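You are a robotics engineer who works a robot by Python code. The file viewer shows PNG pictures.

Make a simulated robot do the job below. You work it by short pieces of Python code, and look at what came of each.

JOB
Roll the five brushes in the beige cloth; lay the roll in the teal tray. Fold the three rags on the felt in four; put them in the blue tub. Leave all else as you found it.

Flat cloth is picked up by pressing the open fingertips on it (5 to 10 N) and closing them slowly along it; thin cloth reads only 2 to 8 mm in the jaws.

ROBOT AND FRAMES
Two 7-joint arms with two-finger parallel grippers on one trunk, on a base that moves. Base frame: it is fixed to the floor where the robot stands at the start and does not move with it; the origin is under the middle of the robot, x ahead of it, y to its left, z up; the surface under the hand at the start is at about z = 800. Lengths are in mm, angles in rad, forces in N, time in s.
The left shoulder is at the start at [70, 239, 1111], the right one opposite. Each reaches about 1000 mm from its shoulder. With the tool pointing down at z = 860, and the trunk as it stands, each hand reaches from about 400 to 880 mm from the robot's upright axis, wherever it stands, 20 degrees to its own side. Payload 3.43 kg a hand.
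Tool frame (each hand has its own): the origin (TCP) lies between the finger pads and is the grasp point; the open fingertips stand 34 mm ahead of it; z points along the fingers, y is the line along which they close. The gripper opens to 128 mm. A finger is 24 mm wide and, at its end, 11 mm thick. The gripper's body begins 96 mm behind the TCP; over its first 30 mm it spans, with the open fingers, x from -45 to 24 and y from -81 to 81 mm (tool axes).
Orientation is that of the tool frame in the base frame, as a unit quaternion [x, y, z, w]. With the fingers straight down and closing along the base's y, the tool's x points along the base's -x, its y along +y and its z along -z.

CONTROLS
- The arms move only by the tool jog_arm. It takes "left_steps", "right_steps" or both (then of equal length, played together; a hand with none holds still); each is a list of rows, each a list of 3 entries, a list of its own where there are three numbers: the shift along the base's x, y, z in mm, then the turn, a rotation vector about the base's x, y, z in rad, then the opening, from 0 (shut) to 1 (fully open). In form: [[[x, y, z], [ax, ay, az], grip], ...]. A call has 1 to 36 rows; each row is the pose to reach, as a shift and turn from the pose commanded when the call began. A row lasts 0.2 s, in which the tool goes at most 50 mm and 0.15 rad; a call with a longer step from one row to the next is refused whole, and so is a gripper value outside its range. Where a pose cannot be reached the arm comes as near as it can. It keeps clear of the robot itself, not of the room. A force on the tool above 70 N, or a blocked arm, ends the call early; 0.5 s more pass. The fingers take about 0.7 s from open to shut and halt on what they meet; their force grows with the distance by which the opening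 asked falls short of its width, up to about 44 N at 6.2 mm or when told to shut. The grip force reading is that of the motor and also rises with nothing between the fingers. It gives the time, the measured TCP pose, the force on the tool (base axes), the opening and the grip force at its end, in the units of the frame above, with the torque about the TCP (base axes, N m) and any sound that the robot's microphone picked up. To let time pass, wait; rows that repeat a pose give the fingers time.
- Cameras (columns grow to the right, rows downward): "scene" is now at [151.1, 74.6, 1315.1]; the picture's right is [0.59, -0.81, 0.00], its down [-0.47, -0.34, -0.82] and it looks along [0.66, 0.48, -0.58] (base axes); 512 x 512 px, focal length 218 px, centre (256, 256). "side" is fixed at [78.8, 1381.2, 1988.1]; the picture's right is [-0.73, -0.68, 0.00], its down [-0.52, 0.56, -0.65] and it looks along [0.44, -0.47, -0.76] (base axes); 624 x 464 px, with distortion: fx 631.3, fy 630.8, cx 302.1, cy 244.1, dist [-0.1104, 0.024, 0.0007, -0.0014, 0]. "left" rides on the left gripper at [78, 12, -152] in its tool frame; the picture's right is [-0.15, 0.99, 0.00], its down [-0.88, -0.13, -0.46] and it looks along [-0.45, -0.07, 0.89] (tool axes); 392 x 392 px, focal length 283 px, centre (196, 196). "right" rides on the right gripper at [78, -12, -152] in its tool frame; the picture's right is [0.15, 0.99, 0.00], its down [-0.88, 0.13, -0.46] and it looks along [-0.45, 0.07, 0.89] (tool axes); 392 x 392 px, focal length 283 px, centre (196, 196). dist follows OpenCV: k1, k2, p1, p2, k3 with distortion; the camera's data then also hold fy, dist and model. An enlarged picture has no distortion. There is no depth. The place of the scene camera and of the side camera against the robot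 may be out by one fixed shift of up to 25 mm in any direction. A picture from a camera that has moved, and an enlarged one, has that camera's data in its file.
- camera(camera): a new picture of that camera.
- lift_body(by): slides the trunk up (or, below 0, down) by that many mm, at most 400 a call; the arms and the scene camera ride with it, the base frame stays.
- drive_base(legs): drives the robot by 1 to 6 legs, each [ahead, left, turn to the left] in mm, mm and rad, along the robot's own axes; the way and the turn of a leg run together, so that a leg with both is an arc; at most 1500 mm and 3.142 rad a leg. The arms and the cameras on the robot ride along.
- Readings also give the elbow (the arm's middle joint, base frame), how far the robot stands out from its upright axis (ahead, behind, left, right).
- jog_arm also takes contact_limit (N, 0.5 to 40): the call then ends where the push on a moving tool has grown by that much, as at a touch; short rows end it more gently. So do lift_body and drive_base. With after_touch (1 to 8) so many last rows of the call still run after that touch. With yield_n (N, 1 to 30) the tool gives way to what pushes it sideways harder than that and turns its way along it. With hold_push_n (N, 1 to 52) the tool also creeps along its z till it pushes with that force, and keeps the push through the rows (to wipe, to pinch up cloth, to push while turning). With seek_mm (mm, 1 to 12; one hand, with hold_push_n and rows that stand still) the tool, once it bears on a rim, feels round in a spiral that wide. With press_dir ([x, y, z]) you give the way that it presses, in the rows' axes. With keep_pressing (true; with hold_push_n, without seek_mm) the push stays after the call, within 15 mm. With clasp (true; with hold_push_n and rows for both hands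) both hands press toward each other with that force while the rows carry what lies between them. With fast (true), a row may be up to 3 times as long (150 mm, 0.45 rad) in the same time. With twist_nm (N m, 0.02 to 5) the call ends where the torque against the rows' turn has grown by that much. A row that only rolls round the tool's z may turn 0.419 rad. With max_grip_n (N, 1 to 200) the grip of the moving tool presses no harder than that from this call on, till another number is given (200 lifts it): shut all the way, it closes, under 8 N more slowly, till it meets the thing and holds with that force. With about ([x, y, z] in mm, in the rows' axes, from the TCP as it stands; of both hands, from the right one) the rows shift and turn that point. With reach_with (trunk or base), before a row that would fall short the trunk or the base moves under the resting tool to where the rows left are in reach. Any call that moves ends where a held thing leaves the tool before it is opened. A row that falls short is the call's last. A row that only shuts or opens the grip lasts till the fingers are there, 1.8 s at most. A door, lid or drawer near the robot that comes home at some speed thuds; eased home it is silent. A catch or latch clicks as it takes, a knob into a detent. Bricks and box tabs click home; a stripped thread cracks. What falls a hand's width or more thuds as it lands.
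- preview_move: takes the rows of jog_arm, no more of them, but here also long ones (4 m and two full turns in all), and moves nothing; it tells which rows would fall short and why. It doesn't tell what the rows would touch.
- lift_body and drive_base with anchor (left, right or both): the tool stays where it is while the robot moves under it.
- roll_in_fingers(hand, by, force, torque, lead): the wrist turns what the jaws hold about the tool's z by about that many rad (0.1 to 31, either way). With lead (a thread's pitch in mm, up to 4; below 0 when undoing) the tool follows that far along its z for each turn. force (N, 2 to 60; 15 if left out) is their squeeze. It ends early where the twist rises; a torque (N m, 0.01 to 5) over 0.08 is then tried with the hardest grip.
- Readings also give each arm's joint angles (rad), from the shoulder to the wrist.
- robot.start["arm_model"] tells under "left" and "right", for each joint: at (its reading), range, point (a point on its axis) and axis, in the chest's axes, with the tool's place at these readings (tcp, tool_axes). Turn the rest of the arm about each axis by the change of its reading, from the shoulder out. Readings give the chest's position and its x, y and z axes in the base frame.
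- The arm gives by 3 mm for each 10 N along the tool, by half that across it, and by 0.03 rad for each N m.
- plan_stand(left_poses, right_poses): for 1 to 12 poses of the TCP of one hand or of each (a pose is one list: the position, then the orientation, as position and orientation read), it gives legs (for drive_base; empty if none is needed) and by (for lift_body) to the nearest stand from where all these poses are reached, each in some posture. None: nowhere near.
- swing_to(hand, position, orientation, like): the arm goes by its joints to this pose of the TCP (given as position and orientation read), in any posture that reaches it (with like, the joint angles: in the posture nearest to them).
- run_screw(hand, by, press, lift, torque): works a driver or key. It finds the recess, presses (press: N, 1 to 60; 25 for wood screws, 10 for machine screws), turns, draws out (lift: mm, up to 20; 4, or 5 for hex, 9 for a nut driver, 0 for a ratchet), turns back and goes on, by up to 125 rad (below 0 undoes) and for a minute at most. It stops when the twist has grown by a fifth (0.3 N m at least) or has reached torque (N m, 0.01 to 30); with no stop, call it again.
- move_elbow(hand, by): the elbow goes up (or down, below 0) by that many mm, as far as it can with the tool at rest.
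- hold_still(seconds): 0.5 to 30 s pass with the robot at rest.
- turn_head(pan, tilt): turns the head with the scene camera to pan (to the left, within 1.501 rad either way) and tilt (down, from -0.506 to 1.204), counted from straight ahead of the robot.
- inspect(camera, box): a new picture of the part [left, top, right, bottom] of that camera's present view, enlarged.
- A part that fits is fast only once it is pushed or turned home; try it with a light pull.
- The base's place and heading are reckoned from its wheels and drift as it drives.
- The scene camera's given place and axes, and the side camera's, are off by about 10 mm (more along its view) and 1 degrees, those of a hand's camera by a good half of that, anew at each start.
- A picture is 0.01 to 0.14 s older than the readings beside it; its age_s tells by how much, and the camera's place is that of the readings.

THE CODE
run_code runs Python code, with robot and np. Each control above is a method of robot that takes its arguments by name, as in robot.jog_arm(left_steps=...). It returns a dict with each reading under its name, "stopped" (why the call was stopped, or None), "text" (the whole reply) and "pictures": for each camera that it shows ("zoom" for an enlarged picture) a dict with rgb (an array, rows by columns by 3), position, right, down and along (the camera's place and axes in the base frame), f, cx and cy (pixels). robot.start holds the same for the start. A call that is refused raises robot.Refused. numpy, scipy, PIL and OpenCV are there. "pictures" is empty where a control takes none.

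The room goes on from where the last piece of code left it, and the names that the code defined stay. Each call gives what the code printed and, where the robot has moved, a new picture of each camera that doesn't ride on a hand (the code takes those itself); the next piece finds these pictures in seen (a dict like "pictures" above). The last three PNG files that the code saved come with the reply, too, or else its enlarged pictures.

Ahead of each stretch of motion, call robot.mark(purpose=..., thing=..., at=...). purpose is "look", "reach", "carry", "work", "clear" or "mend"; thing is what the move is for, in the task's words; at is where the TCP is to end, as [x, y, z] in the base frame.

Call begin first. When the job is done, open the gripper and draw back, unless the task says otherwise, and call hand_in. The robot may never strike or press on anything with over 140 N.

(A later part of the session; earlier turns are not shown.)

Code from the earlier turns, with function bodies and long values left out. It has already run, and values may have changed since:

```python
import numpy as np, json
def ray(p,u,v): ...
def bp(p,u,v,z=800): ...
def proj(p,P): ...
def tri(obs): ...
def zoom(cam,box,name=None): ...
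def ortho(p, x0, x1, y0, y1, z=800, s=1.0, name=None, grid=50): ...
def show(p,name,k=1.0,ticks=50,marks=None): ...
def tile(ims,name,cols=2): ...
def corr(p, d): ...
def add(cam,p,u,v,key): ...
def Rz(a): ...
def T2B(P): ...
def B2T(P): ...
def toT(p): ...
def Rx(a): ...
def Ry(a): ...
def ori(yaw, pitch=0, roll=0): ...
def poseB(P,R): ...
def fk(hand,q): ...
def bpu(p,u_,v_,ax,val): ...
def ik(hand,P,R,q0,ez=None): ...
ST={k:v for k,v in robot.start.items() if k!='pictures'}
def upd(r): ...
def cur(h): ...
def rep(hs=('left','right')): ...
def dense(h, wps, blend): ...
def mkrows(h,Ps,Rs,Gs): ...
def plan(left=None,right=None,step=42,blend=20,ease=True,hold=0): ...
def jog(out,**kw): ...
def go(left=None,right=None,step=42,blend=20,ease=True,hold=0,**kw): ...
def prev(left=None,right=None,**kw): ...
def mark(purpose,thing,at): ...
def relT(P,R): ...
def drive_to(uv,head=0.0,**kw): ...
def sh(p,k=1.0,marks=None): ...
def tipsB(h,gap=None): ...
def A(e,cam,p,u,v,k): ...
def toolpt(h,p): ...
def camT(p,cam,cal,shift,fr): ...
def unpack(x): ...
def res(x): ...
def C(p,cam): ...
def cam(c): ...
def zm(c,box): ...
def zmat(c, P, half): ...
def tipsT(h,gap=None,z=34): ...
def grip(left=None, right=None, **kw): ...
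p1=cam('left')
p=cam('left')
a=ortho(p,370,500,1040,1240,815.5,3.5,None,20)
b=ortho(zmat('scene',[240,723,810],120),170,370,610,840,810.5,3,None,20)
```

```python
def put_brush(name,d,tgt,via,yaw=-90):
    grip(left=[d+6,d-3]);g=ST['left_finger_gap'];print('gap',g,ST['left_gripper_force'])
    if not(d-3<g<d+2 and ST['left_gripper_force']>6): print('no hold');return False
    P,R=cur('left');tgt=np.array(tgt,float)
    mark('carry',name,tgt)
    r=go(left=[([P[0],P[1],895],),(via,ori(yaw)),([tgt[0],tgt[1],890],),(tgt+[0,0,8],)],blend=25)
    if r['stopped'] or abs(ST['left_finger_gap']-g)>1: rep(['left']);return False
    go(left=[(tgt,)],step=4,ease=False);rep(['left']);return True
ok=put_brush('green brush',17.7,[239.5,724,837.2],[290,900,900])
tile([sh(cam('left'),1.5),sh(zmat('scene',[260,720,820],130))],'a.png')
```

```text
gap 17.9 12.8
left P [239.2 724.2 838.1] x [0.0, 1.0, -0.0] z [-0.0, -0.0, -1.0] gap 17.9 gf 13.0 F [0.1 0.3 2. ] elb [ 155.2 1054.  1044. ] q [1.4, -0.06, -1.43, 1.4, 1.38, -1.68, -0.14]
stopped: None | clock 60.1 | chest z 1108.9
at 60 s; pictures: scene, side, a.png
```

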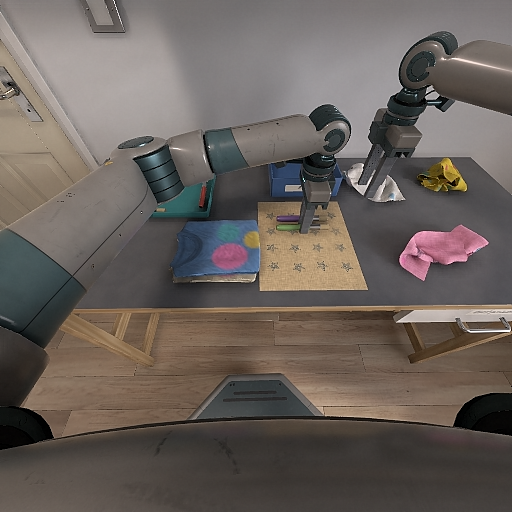

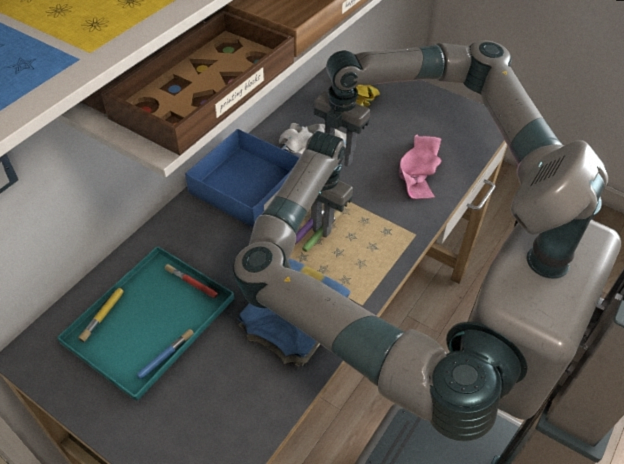

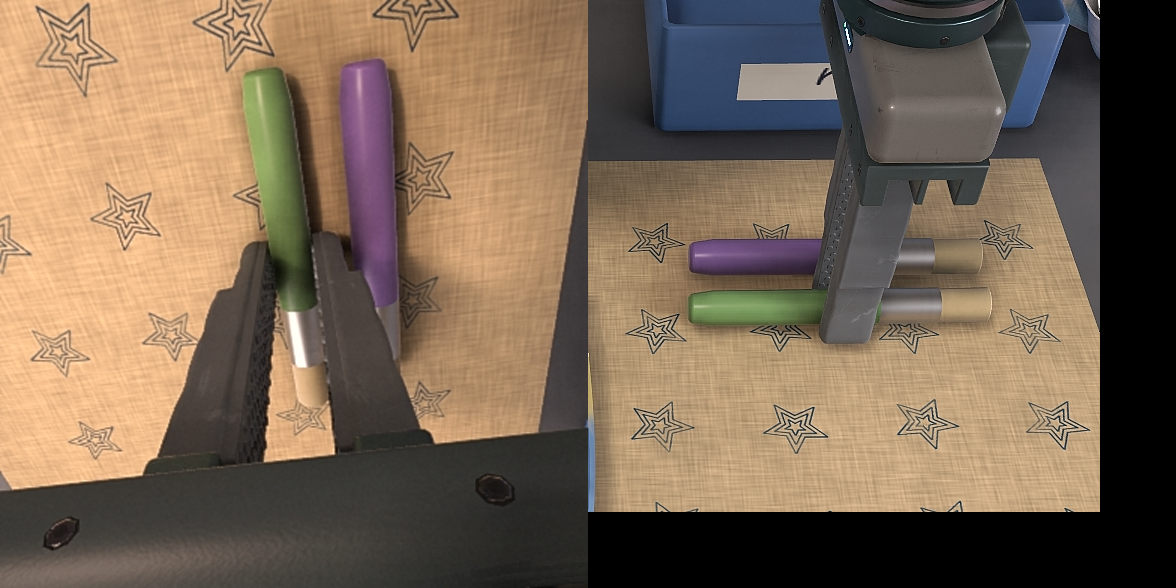

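```python
mark('clear','green brush',[239.5,724,885])
grip(left=[23])
W=[([239.5,724,885],),([310,900,900],None,27),([495,1226,890],ori(-81,-5),27),([498,1228,868],)]
prev(left=W+[([499.5,1230,843],)])
mark('reach','yellow brush',[499.5,1230,843])
go(left=W,blend=20);rep(['left'])
p=cam('left')
a=ortho(p,440,560,1120,1330,815,3.5,None,10);b=ortho(p,440,560,1120,1330,821,3.5,None,10)
tile([a,b,sh(p,1.5)],'a.png')
```

```text
17 rows: every row is in reach
left P [ 498.2 1228.4  868.5] x [-0.15, 0.99, -0.02] z [0.09, -0.0, -1.0] gap 25.8 gf 0.0 F [0.6 0.4 0.9] elb [ 134.4 1258.9 1090. ] q [1.5, 0.43, -1.34, 0.63, 1.35, -1.55, -1.23]
stopped: None | clock 65.4 | chest z 1108.4
at 65 s; pictures: scene, side, a.png
```

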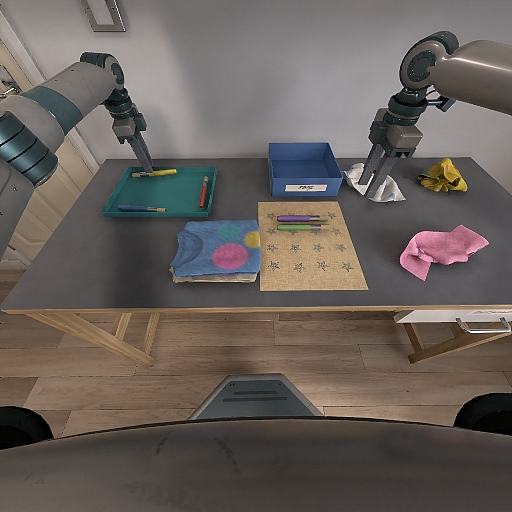

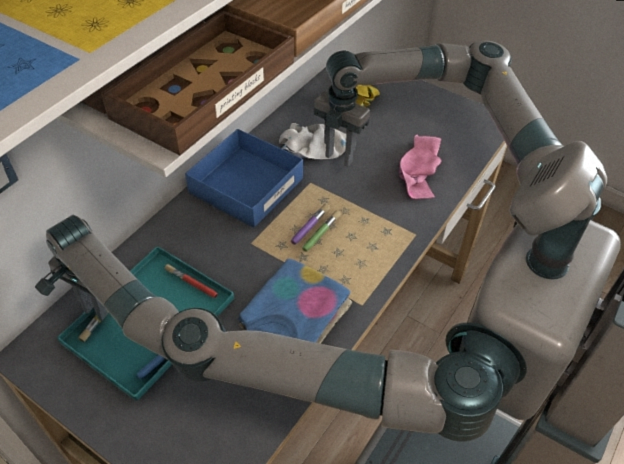

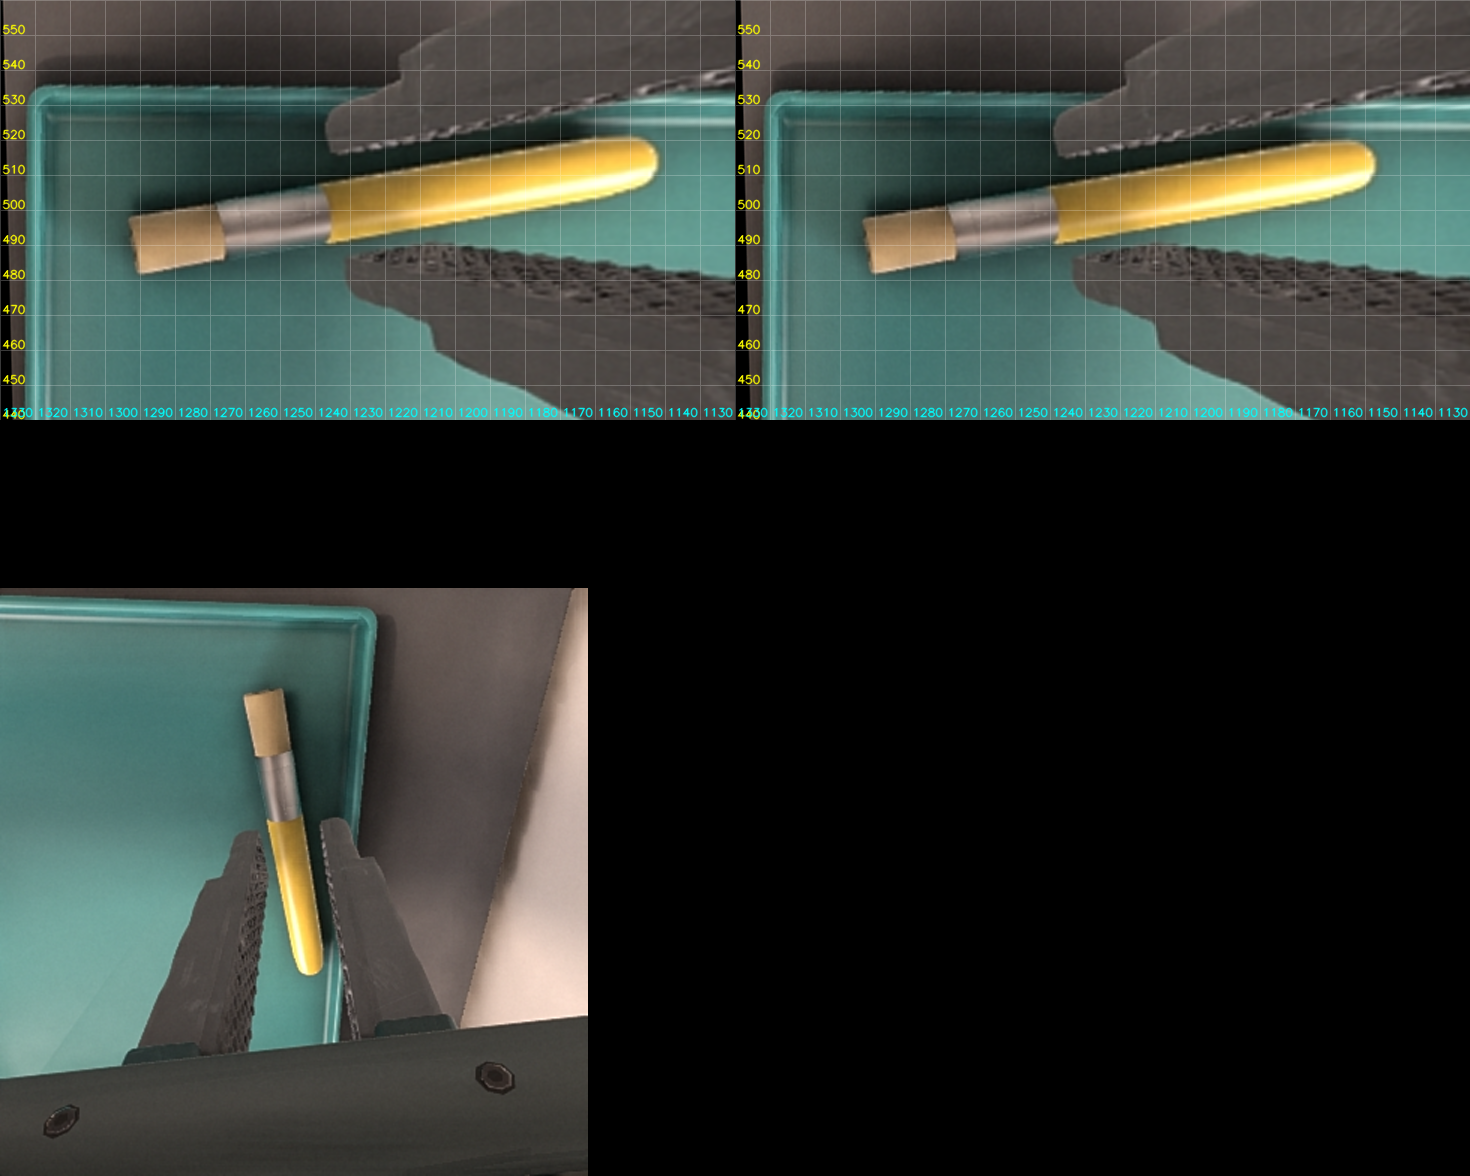

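```python
go(left=[([497.2,1228,843.5],)],step=9,ease=False);rep(['left'])
if abs(ST['left_contact_force'][2])<3:
    ok=put_brush('yellow brush',16.6,[207.5,734,838.6],[290,905,900])
tile([sh(cam('left'),1.5),sh(zmat('scene',[260,720,820],130))],'a.png')
```

```text
left P [ 497.1 1227.6  842.8] x [-0.15, 0.99, -0.02] z [0.09, -0.0, -1.0] gap 25.8 gf 0.0 F [1.1 0.2 0.9] elb [ 133.4 1259.  1075. ] q [1.47, 0.43, -1.33, 0.64, 1.34, -1.52, -1.23]
stopped: None | clock 66.5 | chest z 1108.5
gap 16.7 12.0
left P [207.7 733.9 839. ] x [-0.01, 1.0, -0.0] z [0.0, -0.0, -1.0] gap 16.7 gf 12.0 F [-0.2  0.3  1.9] elb [ 155.6 1069.1 1039. ] q [1.4, -0.02, -1.44, 1.54, 1.38, -1.7, -0.04]
stopped: None | clock 73.7 | chest z 1109.2
at 74 s; pictures: scene, side, a.png
```

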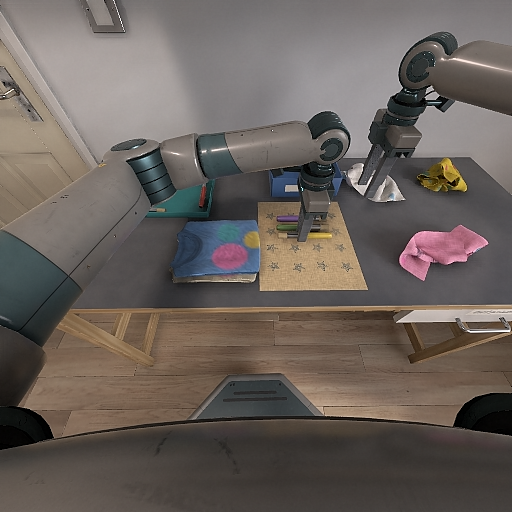

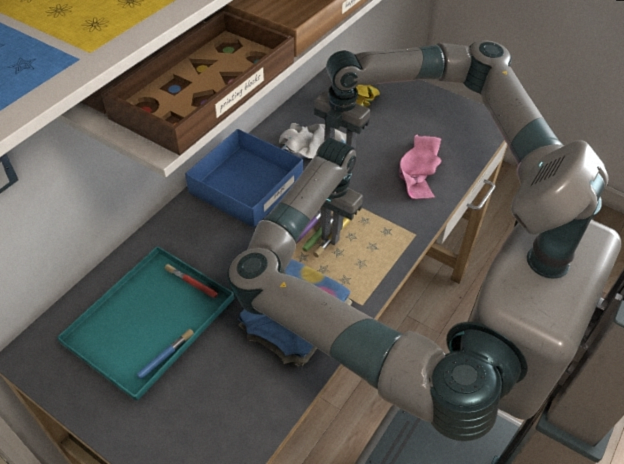

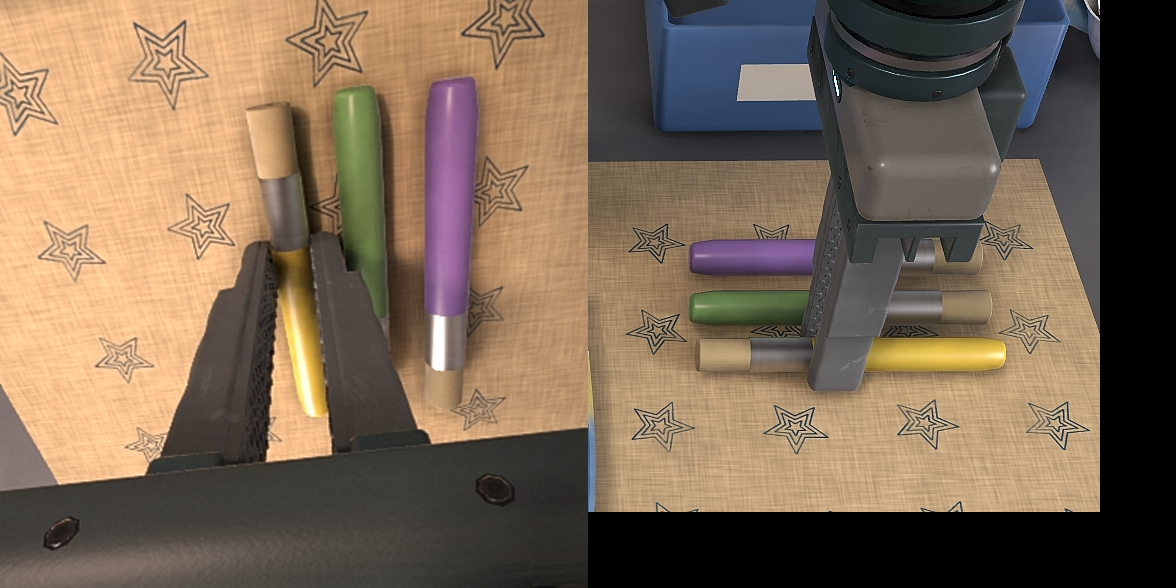

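```python
mark('work','brushes',[241,724,838.5])
grip(left=[22])
go(left=[([207.7,734,866],),([241,724,868],None,102),([241,724,838.8],)],step=18,blend=5);rep(['left'])
p1=cam('left')
grip(left=[88,80,72,65,59,55]);rep(['left'])
tile([sh(p1,1.5),sh(cam('left'),1.5)],'a.png')
```

```text
left P [240.9 724.  838.9] x [-0.01, 1.0, 0.0] z [-0.0, 0.0, -1.0] gap 101.8 gf 0.1 F [ 0.8 -0.2  0.7] elb [ 154.9 1052.  1044. ] q [1.4, -0.06, -1.43, 1.39, 1.38, -1.69, -0.15]
stopped: None | clock 76.5 | chest z 1109.2
left P [240.8 723.6 839.6] x [-0.0, 1.0, -0.0] z [0.0, -0.0, -1.0] gap 57.4 gf 0.0 F [0.2 0.5 0.4] elb [ 155. 1053. 1047.] q [1.41, -0.06, -1.44, 1.4, 1.38, -1.68, -0.14]
stopped: None | clock 79.7 | chest z 1110.5
at 80 s; pictures: scene, side, a.png
```

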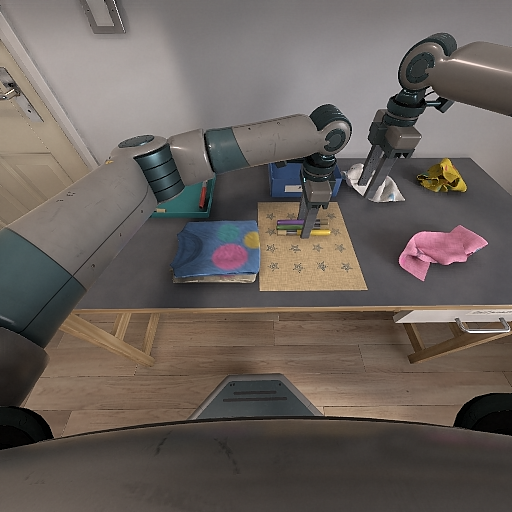

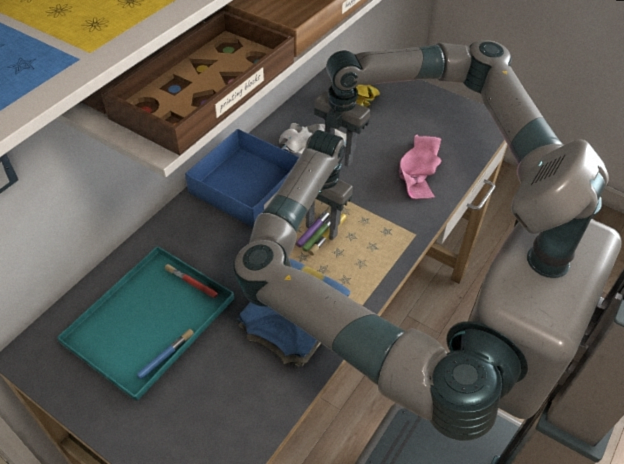

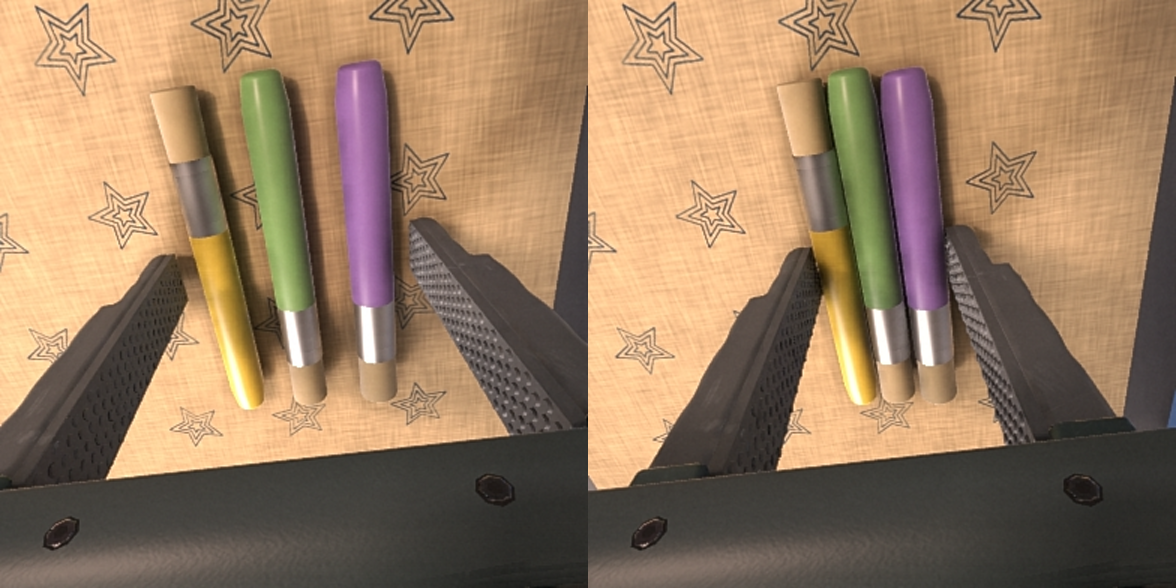

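```python
grip(left=[54]);rep(['left'])
mark('reach','blue brush',[325,1258,842.5])
grip(left=[64])
go(left=[([241,724,885],),([280,900,900],None,24),([326,1258,895],ori(-96),22),([326,1258,866],)],blend=20);rep(['left'])
p=cam('left')
a=ortho(p,270,370,1120,1330,813.5,3.5,None,10);b=ortho(p,270,370,1120,1330,821,3.5,None,10)
c_=ortho(zmat('scene',[240,723,810],110),190,300,630,830,810,3.5,None,10)
tile([a,b,sh(p,1.2),c_],'a.png')
```

```text
left P [240.9 724.1 839.1] x [-0.0, 1.0, -0.0] z [0.0, -0.0, -1.0] gap 55.9 gf 5.9 F [0.3 0.7 0.2] elb [ 155. 1053. 1047.] q [1.41, -0.06, -1.44, 1.4, 1.38, -1.68, -0.14]
stopped: None | clock 80.1 | chest z 1110.5
left P [ 326.  1258.8  866.3] x [0.1, 0.99, 0.0] z [0.0, 0.0, -1.0] gap 21.7 gf 0.0 F [ 0.8 -0.1  1. ] elb [  25.2 1418.2 1070. ] q [1.4, 0.88, -1.32, 1.5, 1.45, -1.69, -1.08]
stopped: None | clock 84.9 | chest z 1110.8
at 85 s; pictures: scene, side, a.png
```

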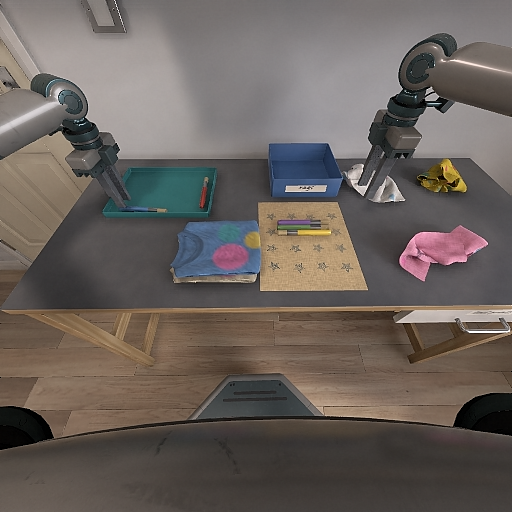

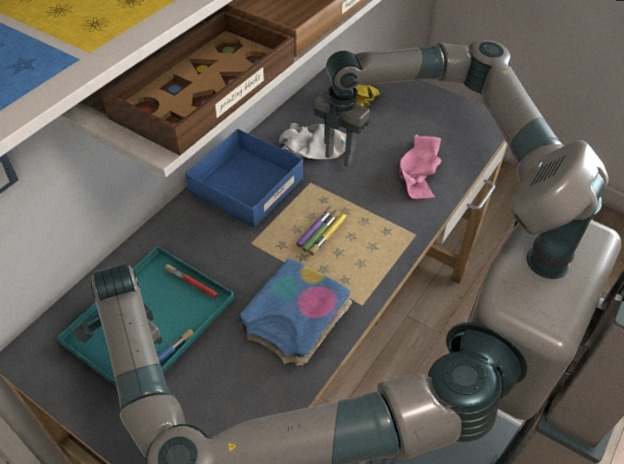

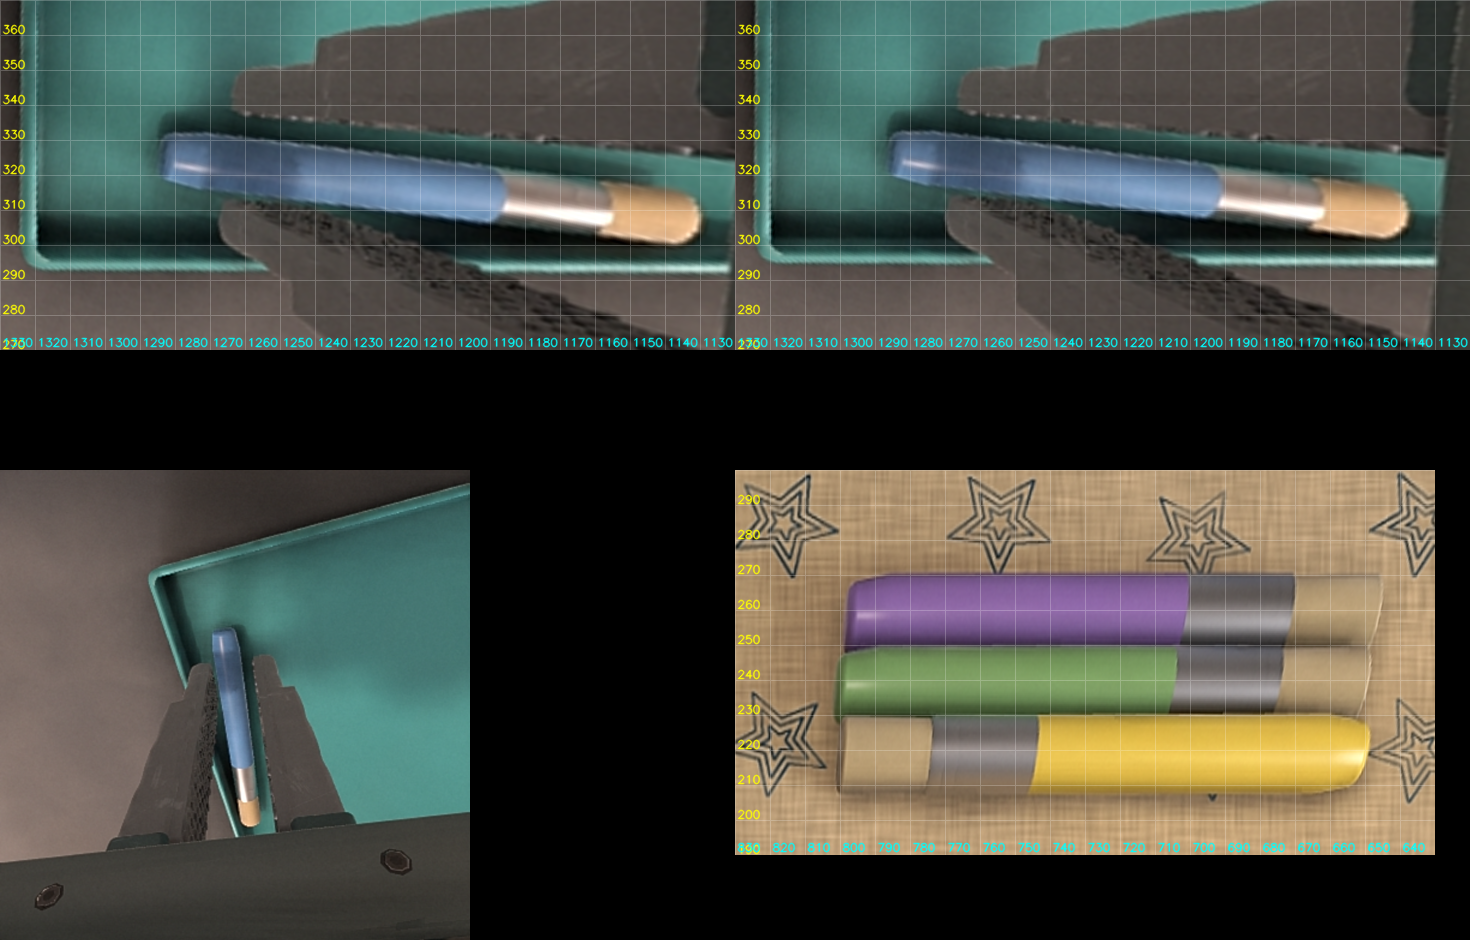

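```python
go(left=[([324,1258,843.5],)],step=8,ease=False);rep(['left'])
grip(left=[12.5]);g=ST['left_finger_gap'];print(g,ST['left_gripper_force'])
if 13<g<18 and ST['left_gripper_force']>6:
    mark('carry','blue brush',[248.7,774,855])
    go(left=[([325,1258,895],),([280,940,905],ori(-90)),([248.7,774,900],),([248.7,774,864],)],blend=25);rep(['left'])
p=cam('left')
tile([sh(p,1.5),sh(zmat('scene',[250,730,825],110)),sh(zmat('right',[250,680,820],60),1.3),ortho(p,190,300,630,830,834,3,None,10)],'a.png')
```

```text
left P [ 323.9 1257.2  844.2] x [0.1, 0.99, 0.0] z [0.0, 0.0, -1.0] gap 21.7 gf 0.0 F [0.6 0.5 1.5] elb [  23.2 1418.5 1060. ] q [1.37, 0.88, -1.32, 1.51, 1.43, -1.65, -1.07]
stopped: None | clock 86.0 | chest z 1110.8
16.0 12.3
left P [248.7 773.4 863.9] x [0.01, 1.0, -0.0] z [0.0, -0.0, -1.0] gap 16.0 gf 12.1 F [ 0.9 -0.1  0.3] elb [ 159.7 1100.9 1058. ] q [1.44, 0.05, -1.4, 1.5, 1.42, -1.71, -0.16]
stopped: None | clock 91.1 | chest z 1107.8
at 91 s; pictures: scene, side, a.png
```

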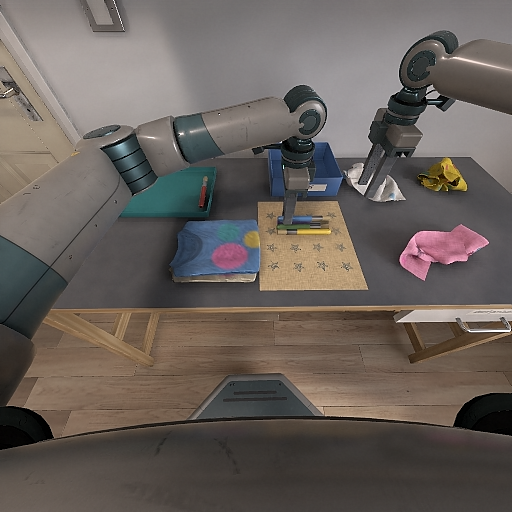

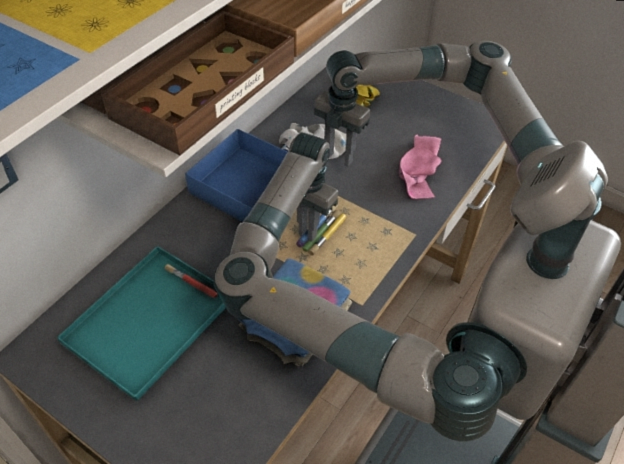

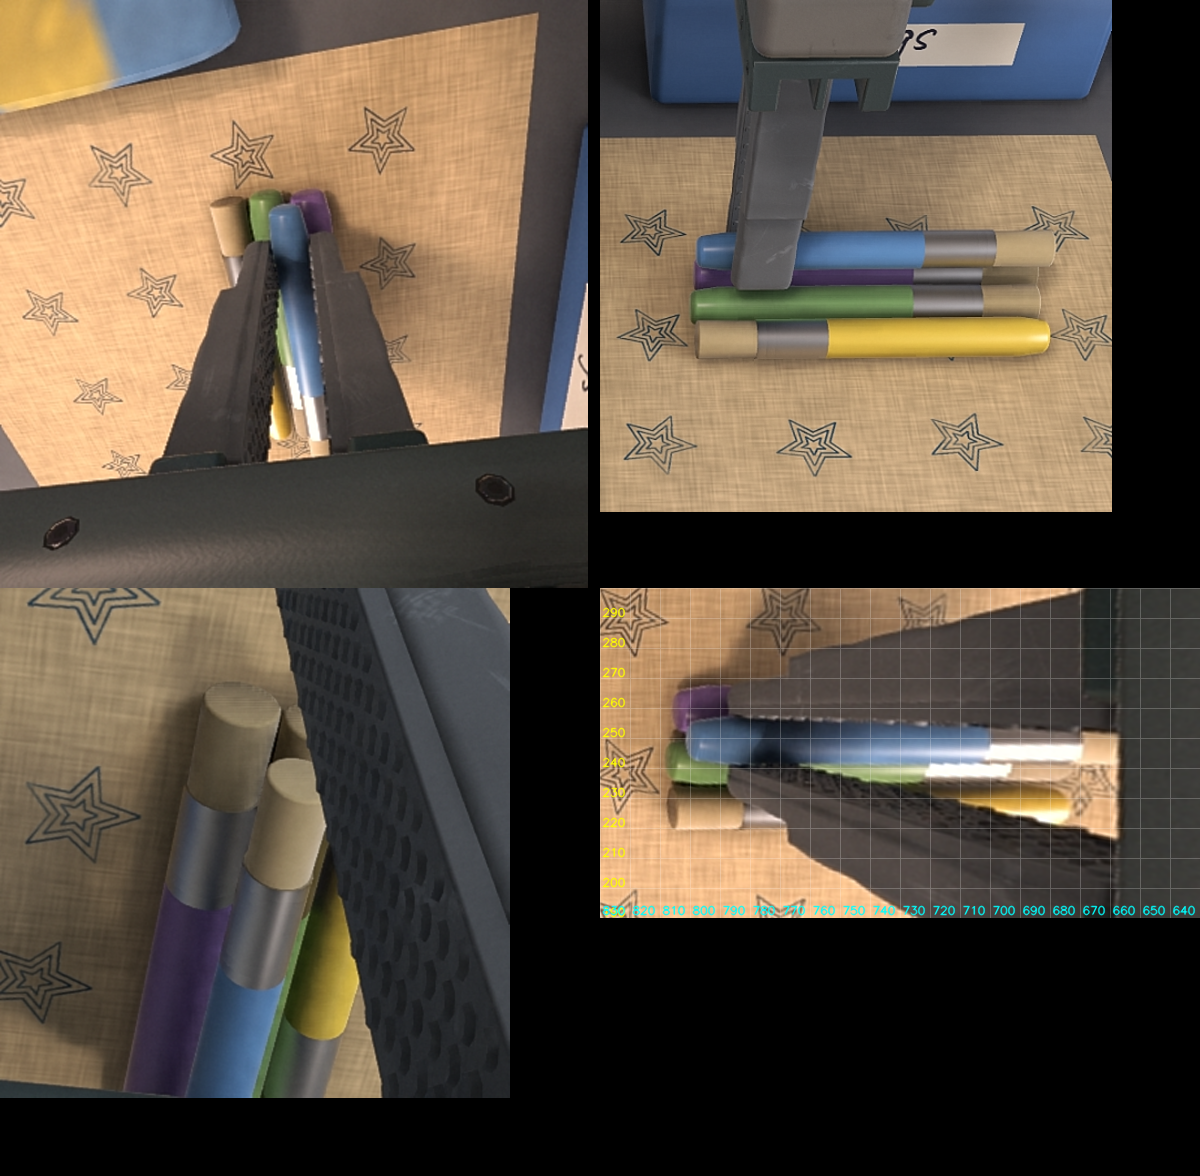

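```python
go(left=[([248.7,774,856],)],step=3,ease=False);rep(['left'])
mark('clear','blue brush',[249,774,900])
grip(left=[21])
mark('reach','red brush',[400,1032.5,843.5])
go(left=[([248.7,774,900],),([330,930,905],None,26),([400,1032.5,885],ori(1),26),([400,1032.5,866],)],blend=15);rep(['left'])
p=cam('left')
tile([ortho(p,310,490,980,1090,813.5,3.5,None,10),sh(zmat('scene',[250,730,825],110)),sh(zmat('right',[250,680,820],60),1.3),sh(zmat('side',[250,730,820],90))],'a.png')
```

```text
left P [248.9 775.  856.3] x [0.01, 1.0, -0.0] z [0.0, -0.0, -1.0] gap 16.0 gf 12.4 F [-0.1 -0.1  0.3] elb [ 159. 1103. 1053.] q [1.43, 0.06, -1.41, 1.5, 1.41, -1.7, -0.16]
stopped: None | clock 92.3 | chest z 1107.8
left P [ 400.7 1033.1  866.5] x [-1.0, -0.02, 0.01] z [-0.01, -0.0, -1.0] gap 27.0 gf 0.1 F [0.6 0.3 1.1] elb [ 136.4 1246.4 1063. ] q [1.43, 0.39, -1.31, 1.22, 1.38, -1.72, 0.8]
stopped: None | clock 97.3 | chest z 1110.9
at 97 s; pictures: scene, side, a.png
```

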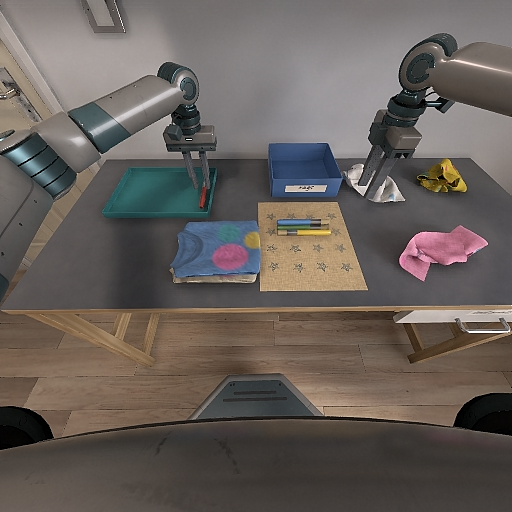

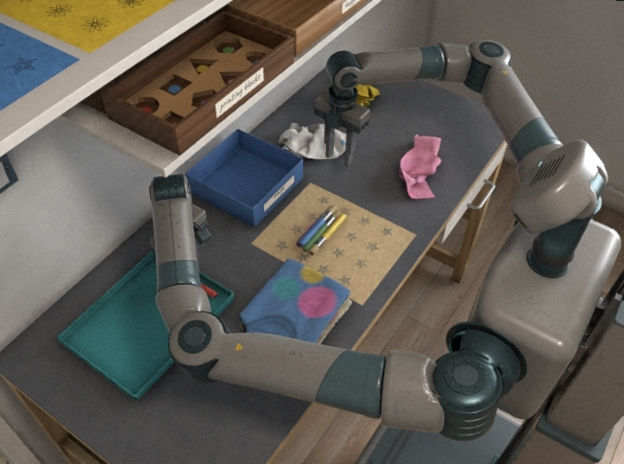

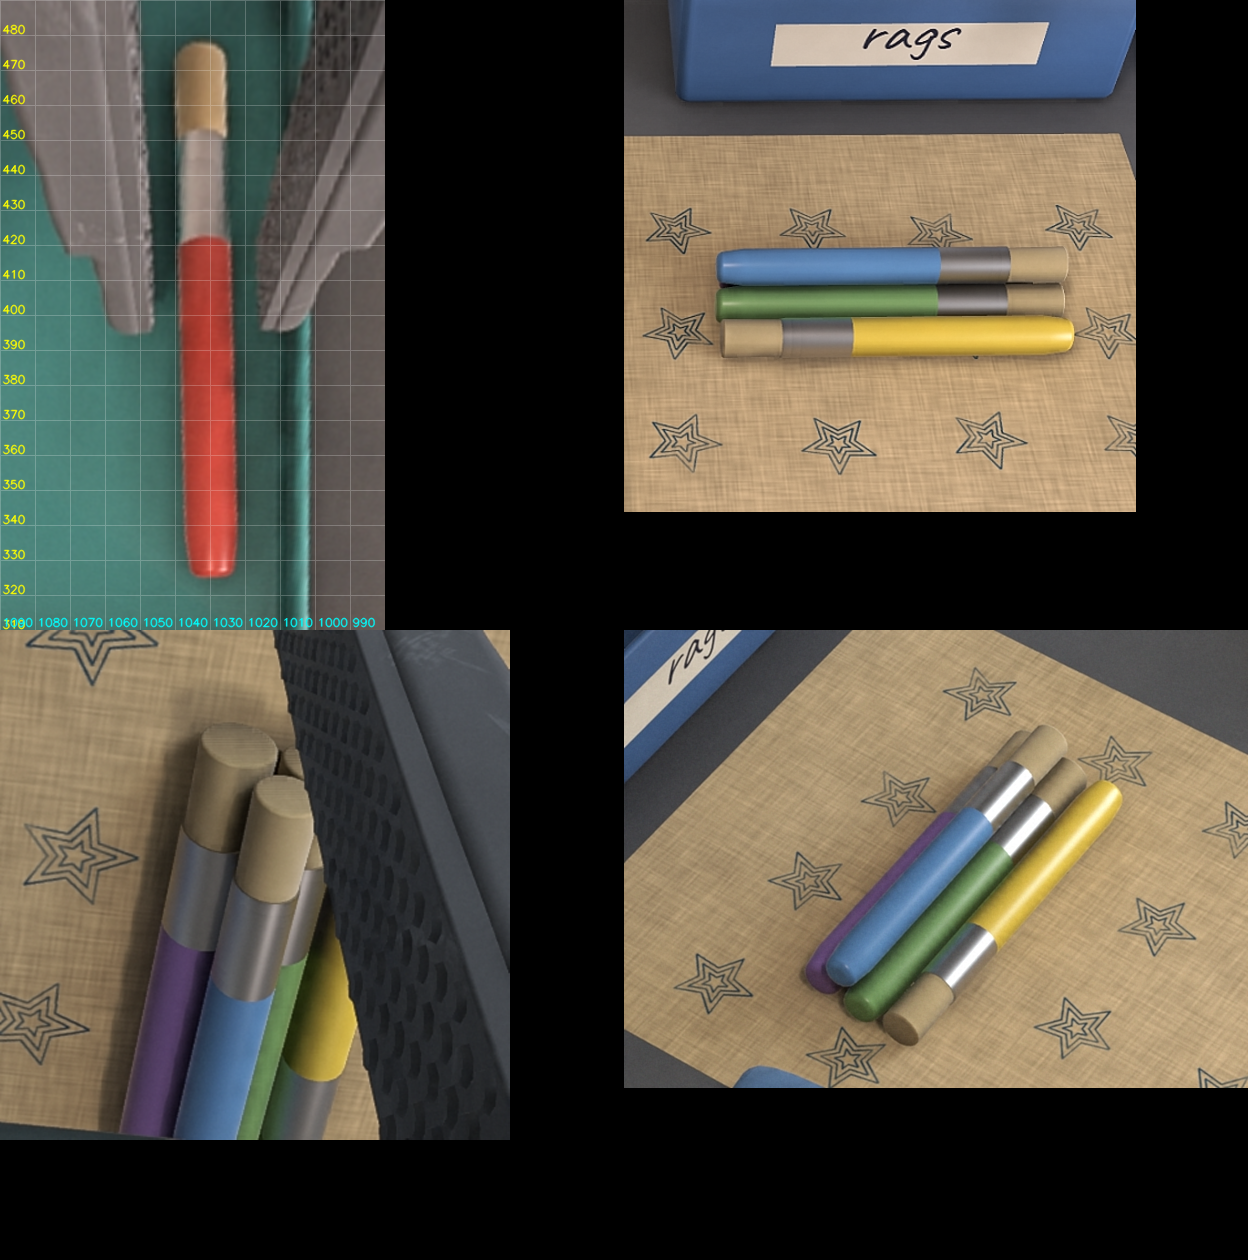

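```python
circ=[((259,810.8),10),((239.8,810),9.25),((221.6,809.4),8.65),((248.6,825.1),8.1)]
best=[]
for ph in range(0,45,3):
    f=np.radians(ph);e=np.array([np.cos(f),np.sin(f)]);zz=np.array([np.sin(f),-np.cos(f)])
    for du in np.arange(-3,3.1,.5):
        for dz in np.arange(0,15,.5):
            c0=np.array([230.2+du,823.5+dz]);ok=True
            for cc,rr in circ:
                d=np.array(cc)-c0;a=abs(d@e);b=d@zz
                if np.hypot(max(7.5-a,0,a-20),max(b-3.5,0))<rr+.4 or np.linalg.norm(d)<rr+7.5: ok=False
            if ok: best.append((dz+abs(du)*.5,ph,du,dz));break
print(sorted(best)[:4])
_,ph,du,dz=sorted(best)[0]
go(left=[([402,1031.3,844],)],step=8,ease=False);rep(['left'])
zg=cur('left')[0][2]
grip(left=[19,11.5]);g=ST['left_finger_gap'];print(g,ST['left_gripper_force'])
Rr=ori(-90,-ph);tg=np.array([230.2+du,725,823.5+dz])-Rr[:,2]*(zg-813.5)
if 12<g<18 and ST['left_gripper_force']>6:
    mark('carry','red brush',tg)
    go(left=[([402,1031,895],),([280,900,905],ori(-55,-8)),(tg+[-5,0,40],Rr),(tg+[0,0,7],)],blend=20);rep(['left'])
tile([sh(cam('left'),1.5),sh(zmat('scene',[250,730,825],110)),sh(zmat('right',[250,680,820],60),1.3),sh(zmat('side',[250,730,820],90))],'a.png')
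```

```text
[(np.float64(5.25), 30, np.float64(-2.5), np.float64(4.0)), (np.float64(5.25), 30, np.float64(-1.5), np.float64(4.5)), (np.float64(5.5), 30, np.float64(-3.0), np.float64(4.0)), (np.float64(5.5), 30, np.float64(-2.0), np.float64(4.5))]
left P [ 401.4 1030.6  843.1] x [-1.0, -0.02, 0.0] z [-0.0, -0.0, -1.0] gap 26.6 gf 0.1 F [1.  1.6 1. ] elb [ 135.9 1243.4 1050. ] q [1.4, 0.39, -1.32, 1.21, 1.36, -1.69, 0.79]
stopped: None | clock 99.1 | chest z 1111.0
14.8 12.6
left P [212.2 725.4 860.8] x [-0.0, 1.0, -0.01] z [0.5, -0.01, -0.87] gap 14.8 gf 13.0 F [ 1.2 -0.3  0.6] elb [ 159.1 1059.4 1078. ] q [1.5, -0.04, -1.62, 1.84, 0.98, -1.7, 0.28]
stopped: None | clock 105.3 | chest z 1111.7
at 105 s; pictures: scene, side, a.png
```

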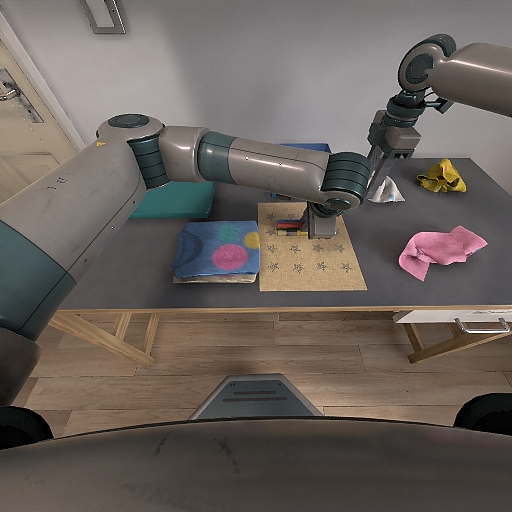

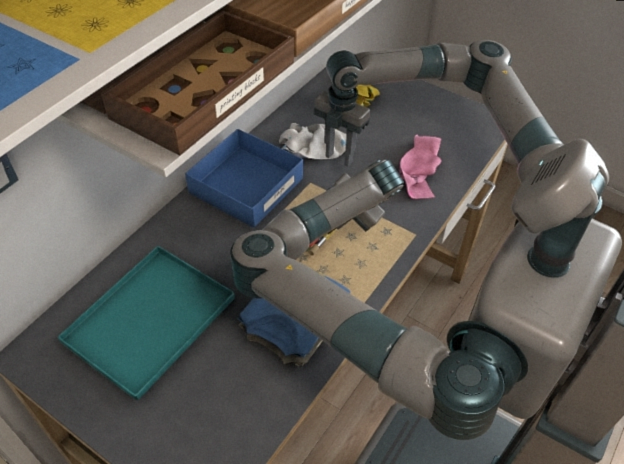

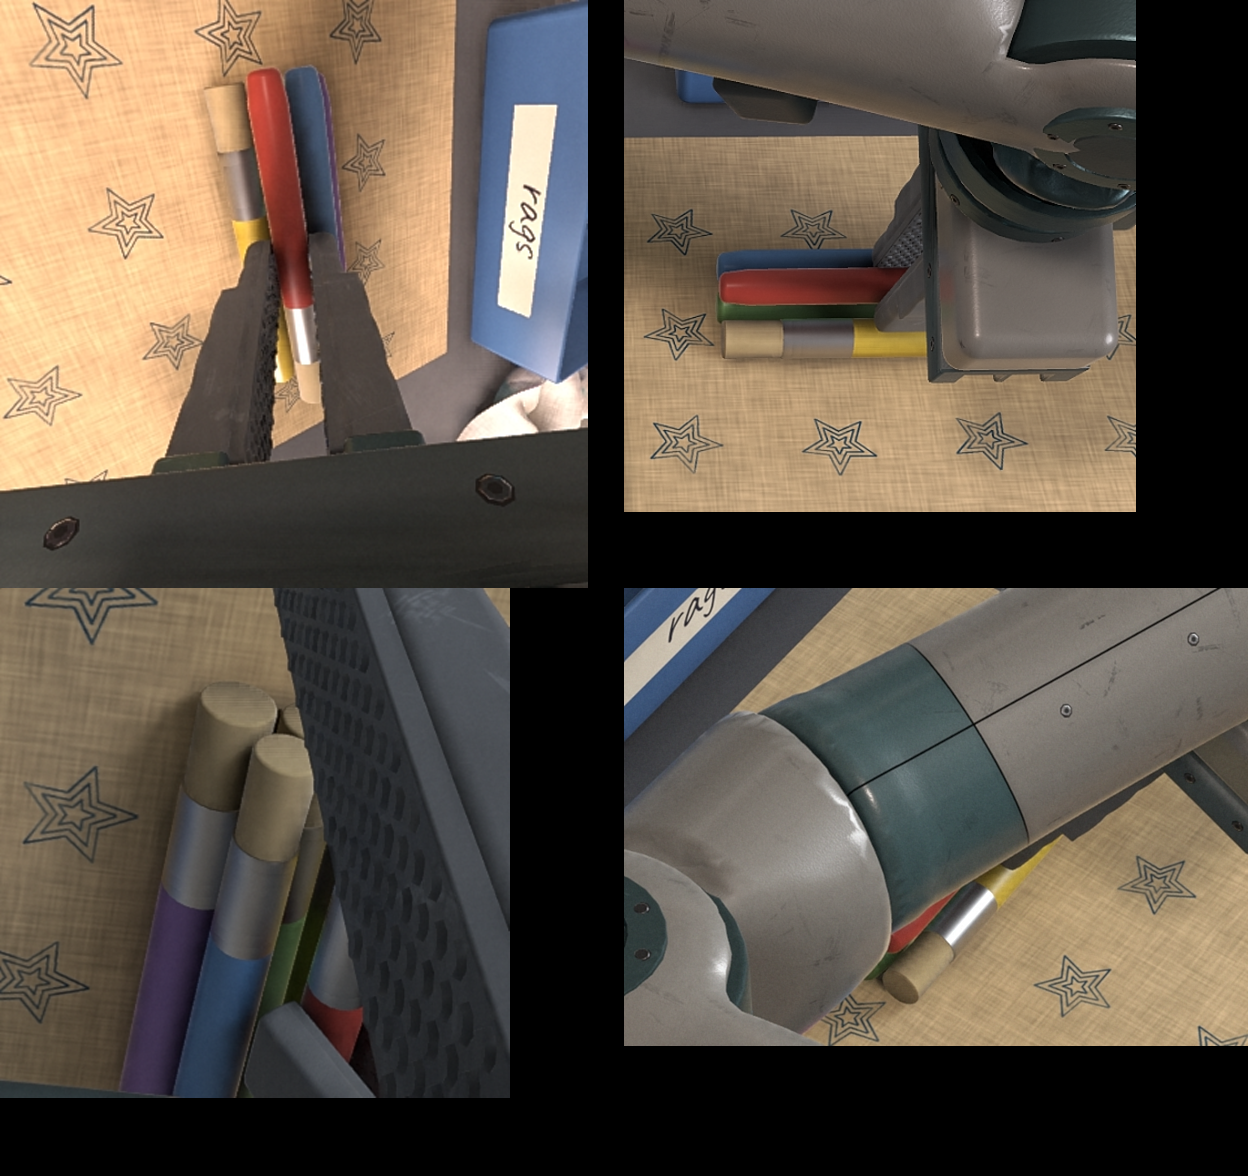

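```python
go(left=[(tg+[0.8,0,0],)],step=3,ease=False);rep(['left'])
mark('clear','red brush',tg-Rr[:,2]*40)
grip(left=[19.5])
p1=cam('left')
mark('reach','beige cloth',[334,808,845])
go(left=[(tg-Rr[:,2]*35+[0,0,8],),([320,808,895],ori(-90),32),([334,808,846],)],
   right=[([310,600,925],ori(90),32),([330,638,895],),([334,638,846],)],step=35,blend=12,max_grip_n=200);rep()
tile([sh(p1,1.5),sh(zmat('scene',[280,723,815],150)),sh(cam('left'),1.5),sh(cam('right'),1.5)],'a.png')
```

```text
left P [214.3 725.6 853.7] x [-0.0, 1.0, -0.01] z [0.5, -0.01, -0.87] gap 14.8 gf 13.0 F [ 0.8 -0.3  2.4] elb [ 159.2 1060.4 1074. ] q [1.48, -0.04, -1.63, 1.83, 0.97, -1.68, 0.28]
stopped: None | clock 106.3 | chest z 1111.7
left P [334.2 808.1 844. ] x [0.0, 1.0, 0.0] z [0.0, 0.0, -1.0] gap 31.5 gf 0.1 F [ 0.7 -0.2  0.6] elb [ 160.8 1101.7 1069. ] q [1.46, 0.05, -1.46, 1.22, 1.43, -1.63, -0.43]
right P [334.1 639.  846.1] x [0.0, -1.0, -0.0] z [0.0, 0.0, -1.0] gap 31.5 gf 0.0 F [0.2 0.5 0.1] elb [  98.7  392.6 1110. ] q [1.57, 0.66, -1.64, 1.57, 1.56, -1.5, -0.65]
stopped: None | clock 109.9 | chest z 1112.7
at 110 s; pictures: scene, side, a.png
```

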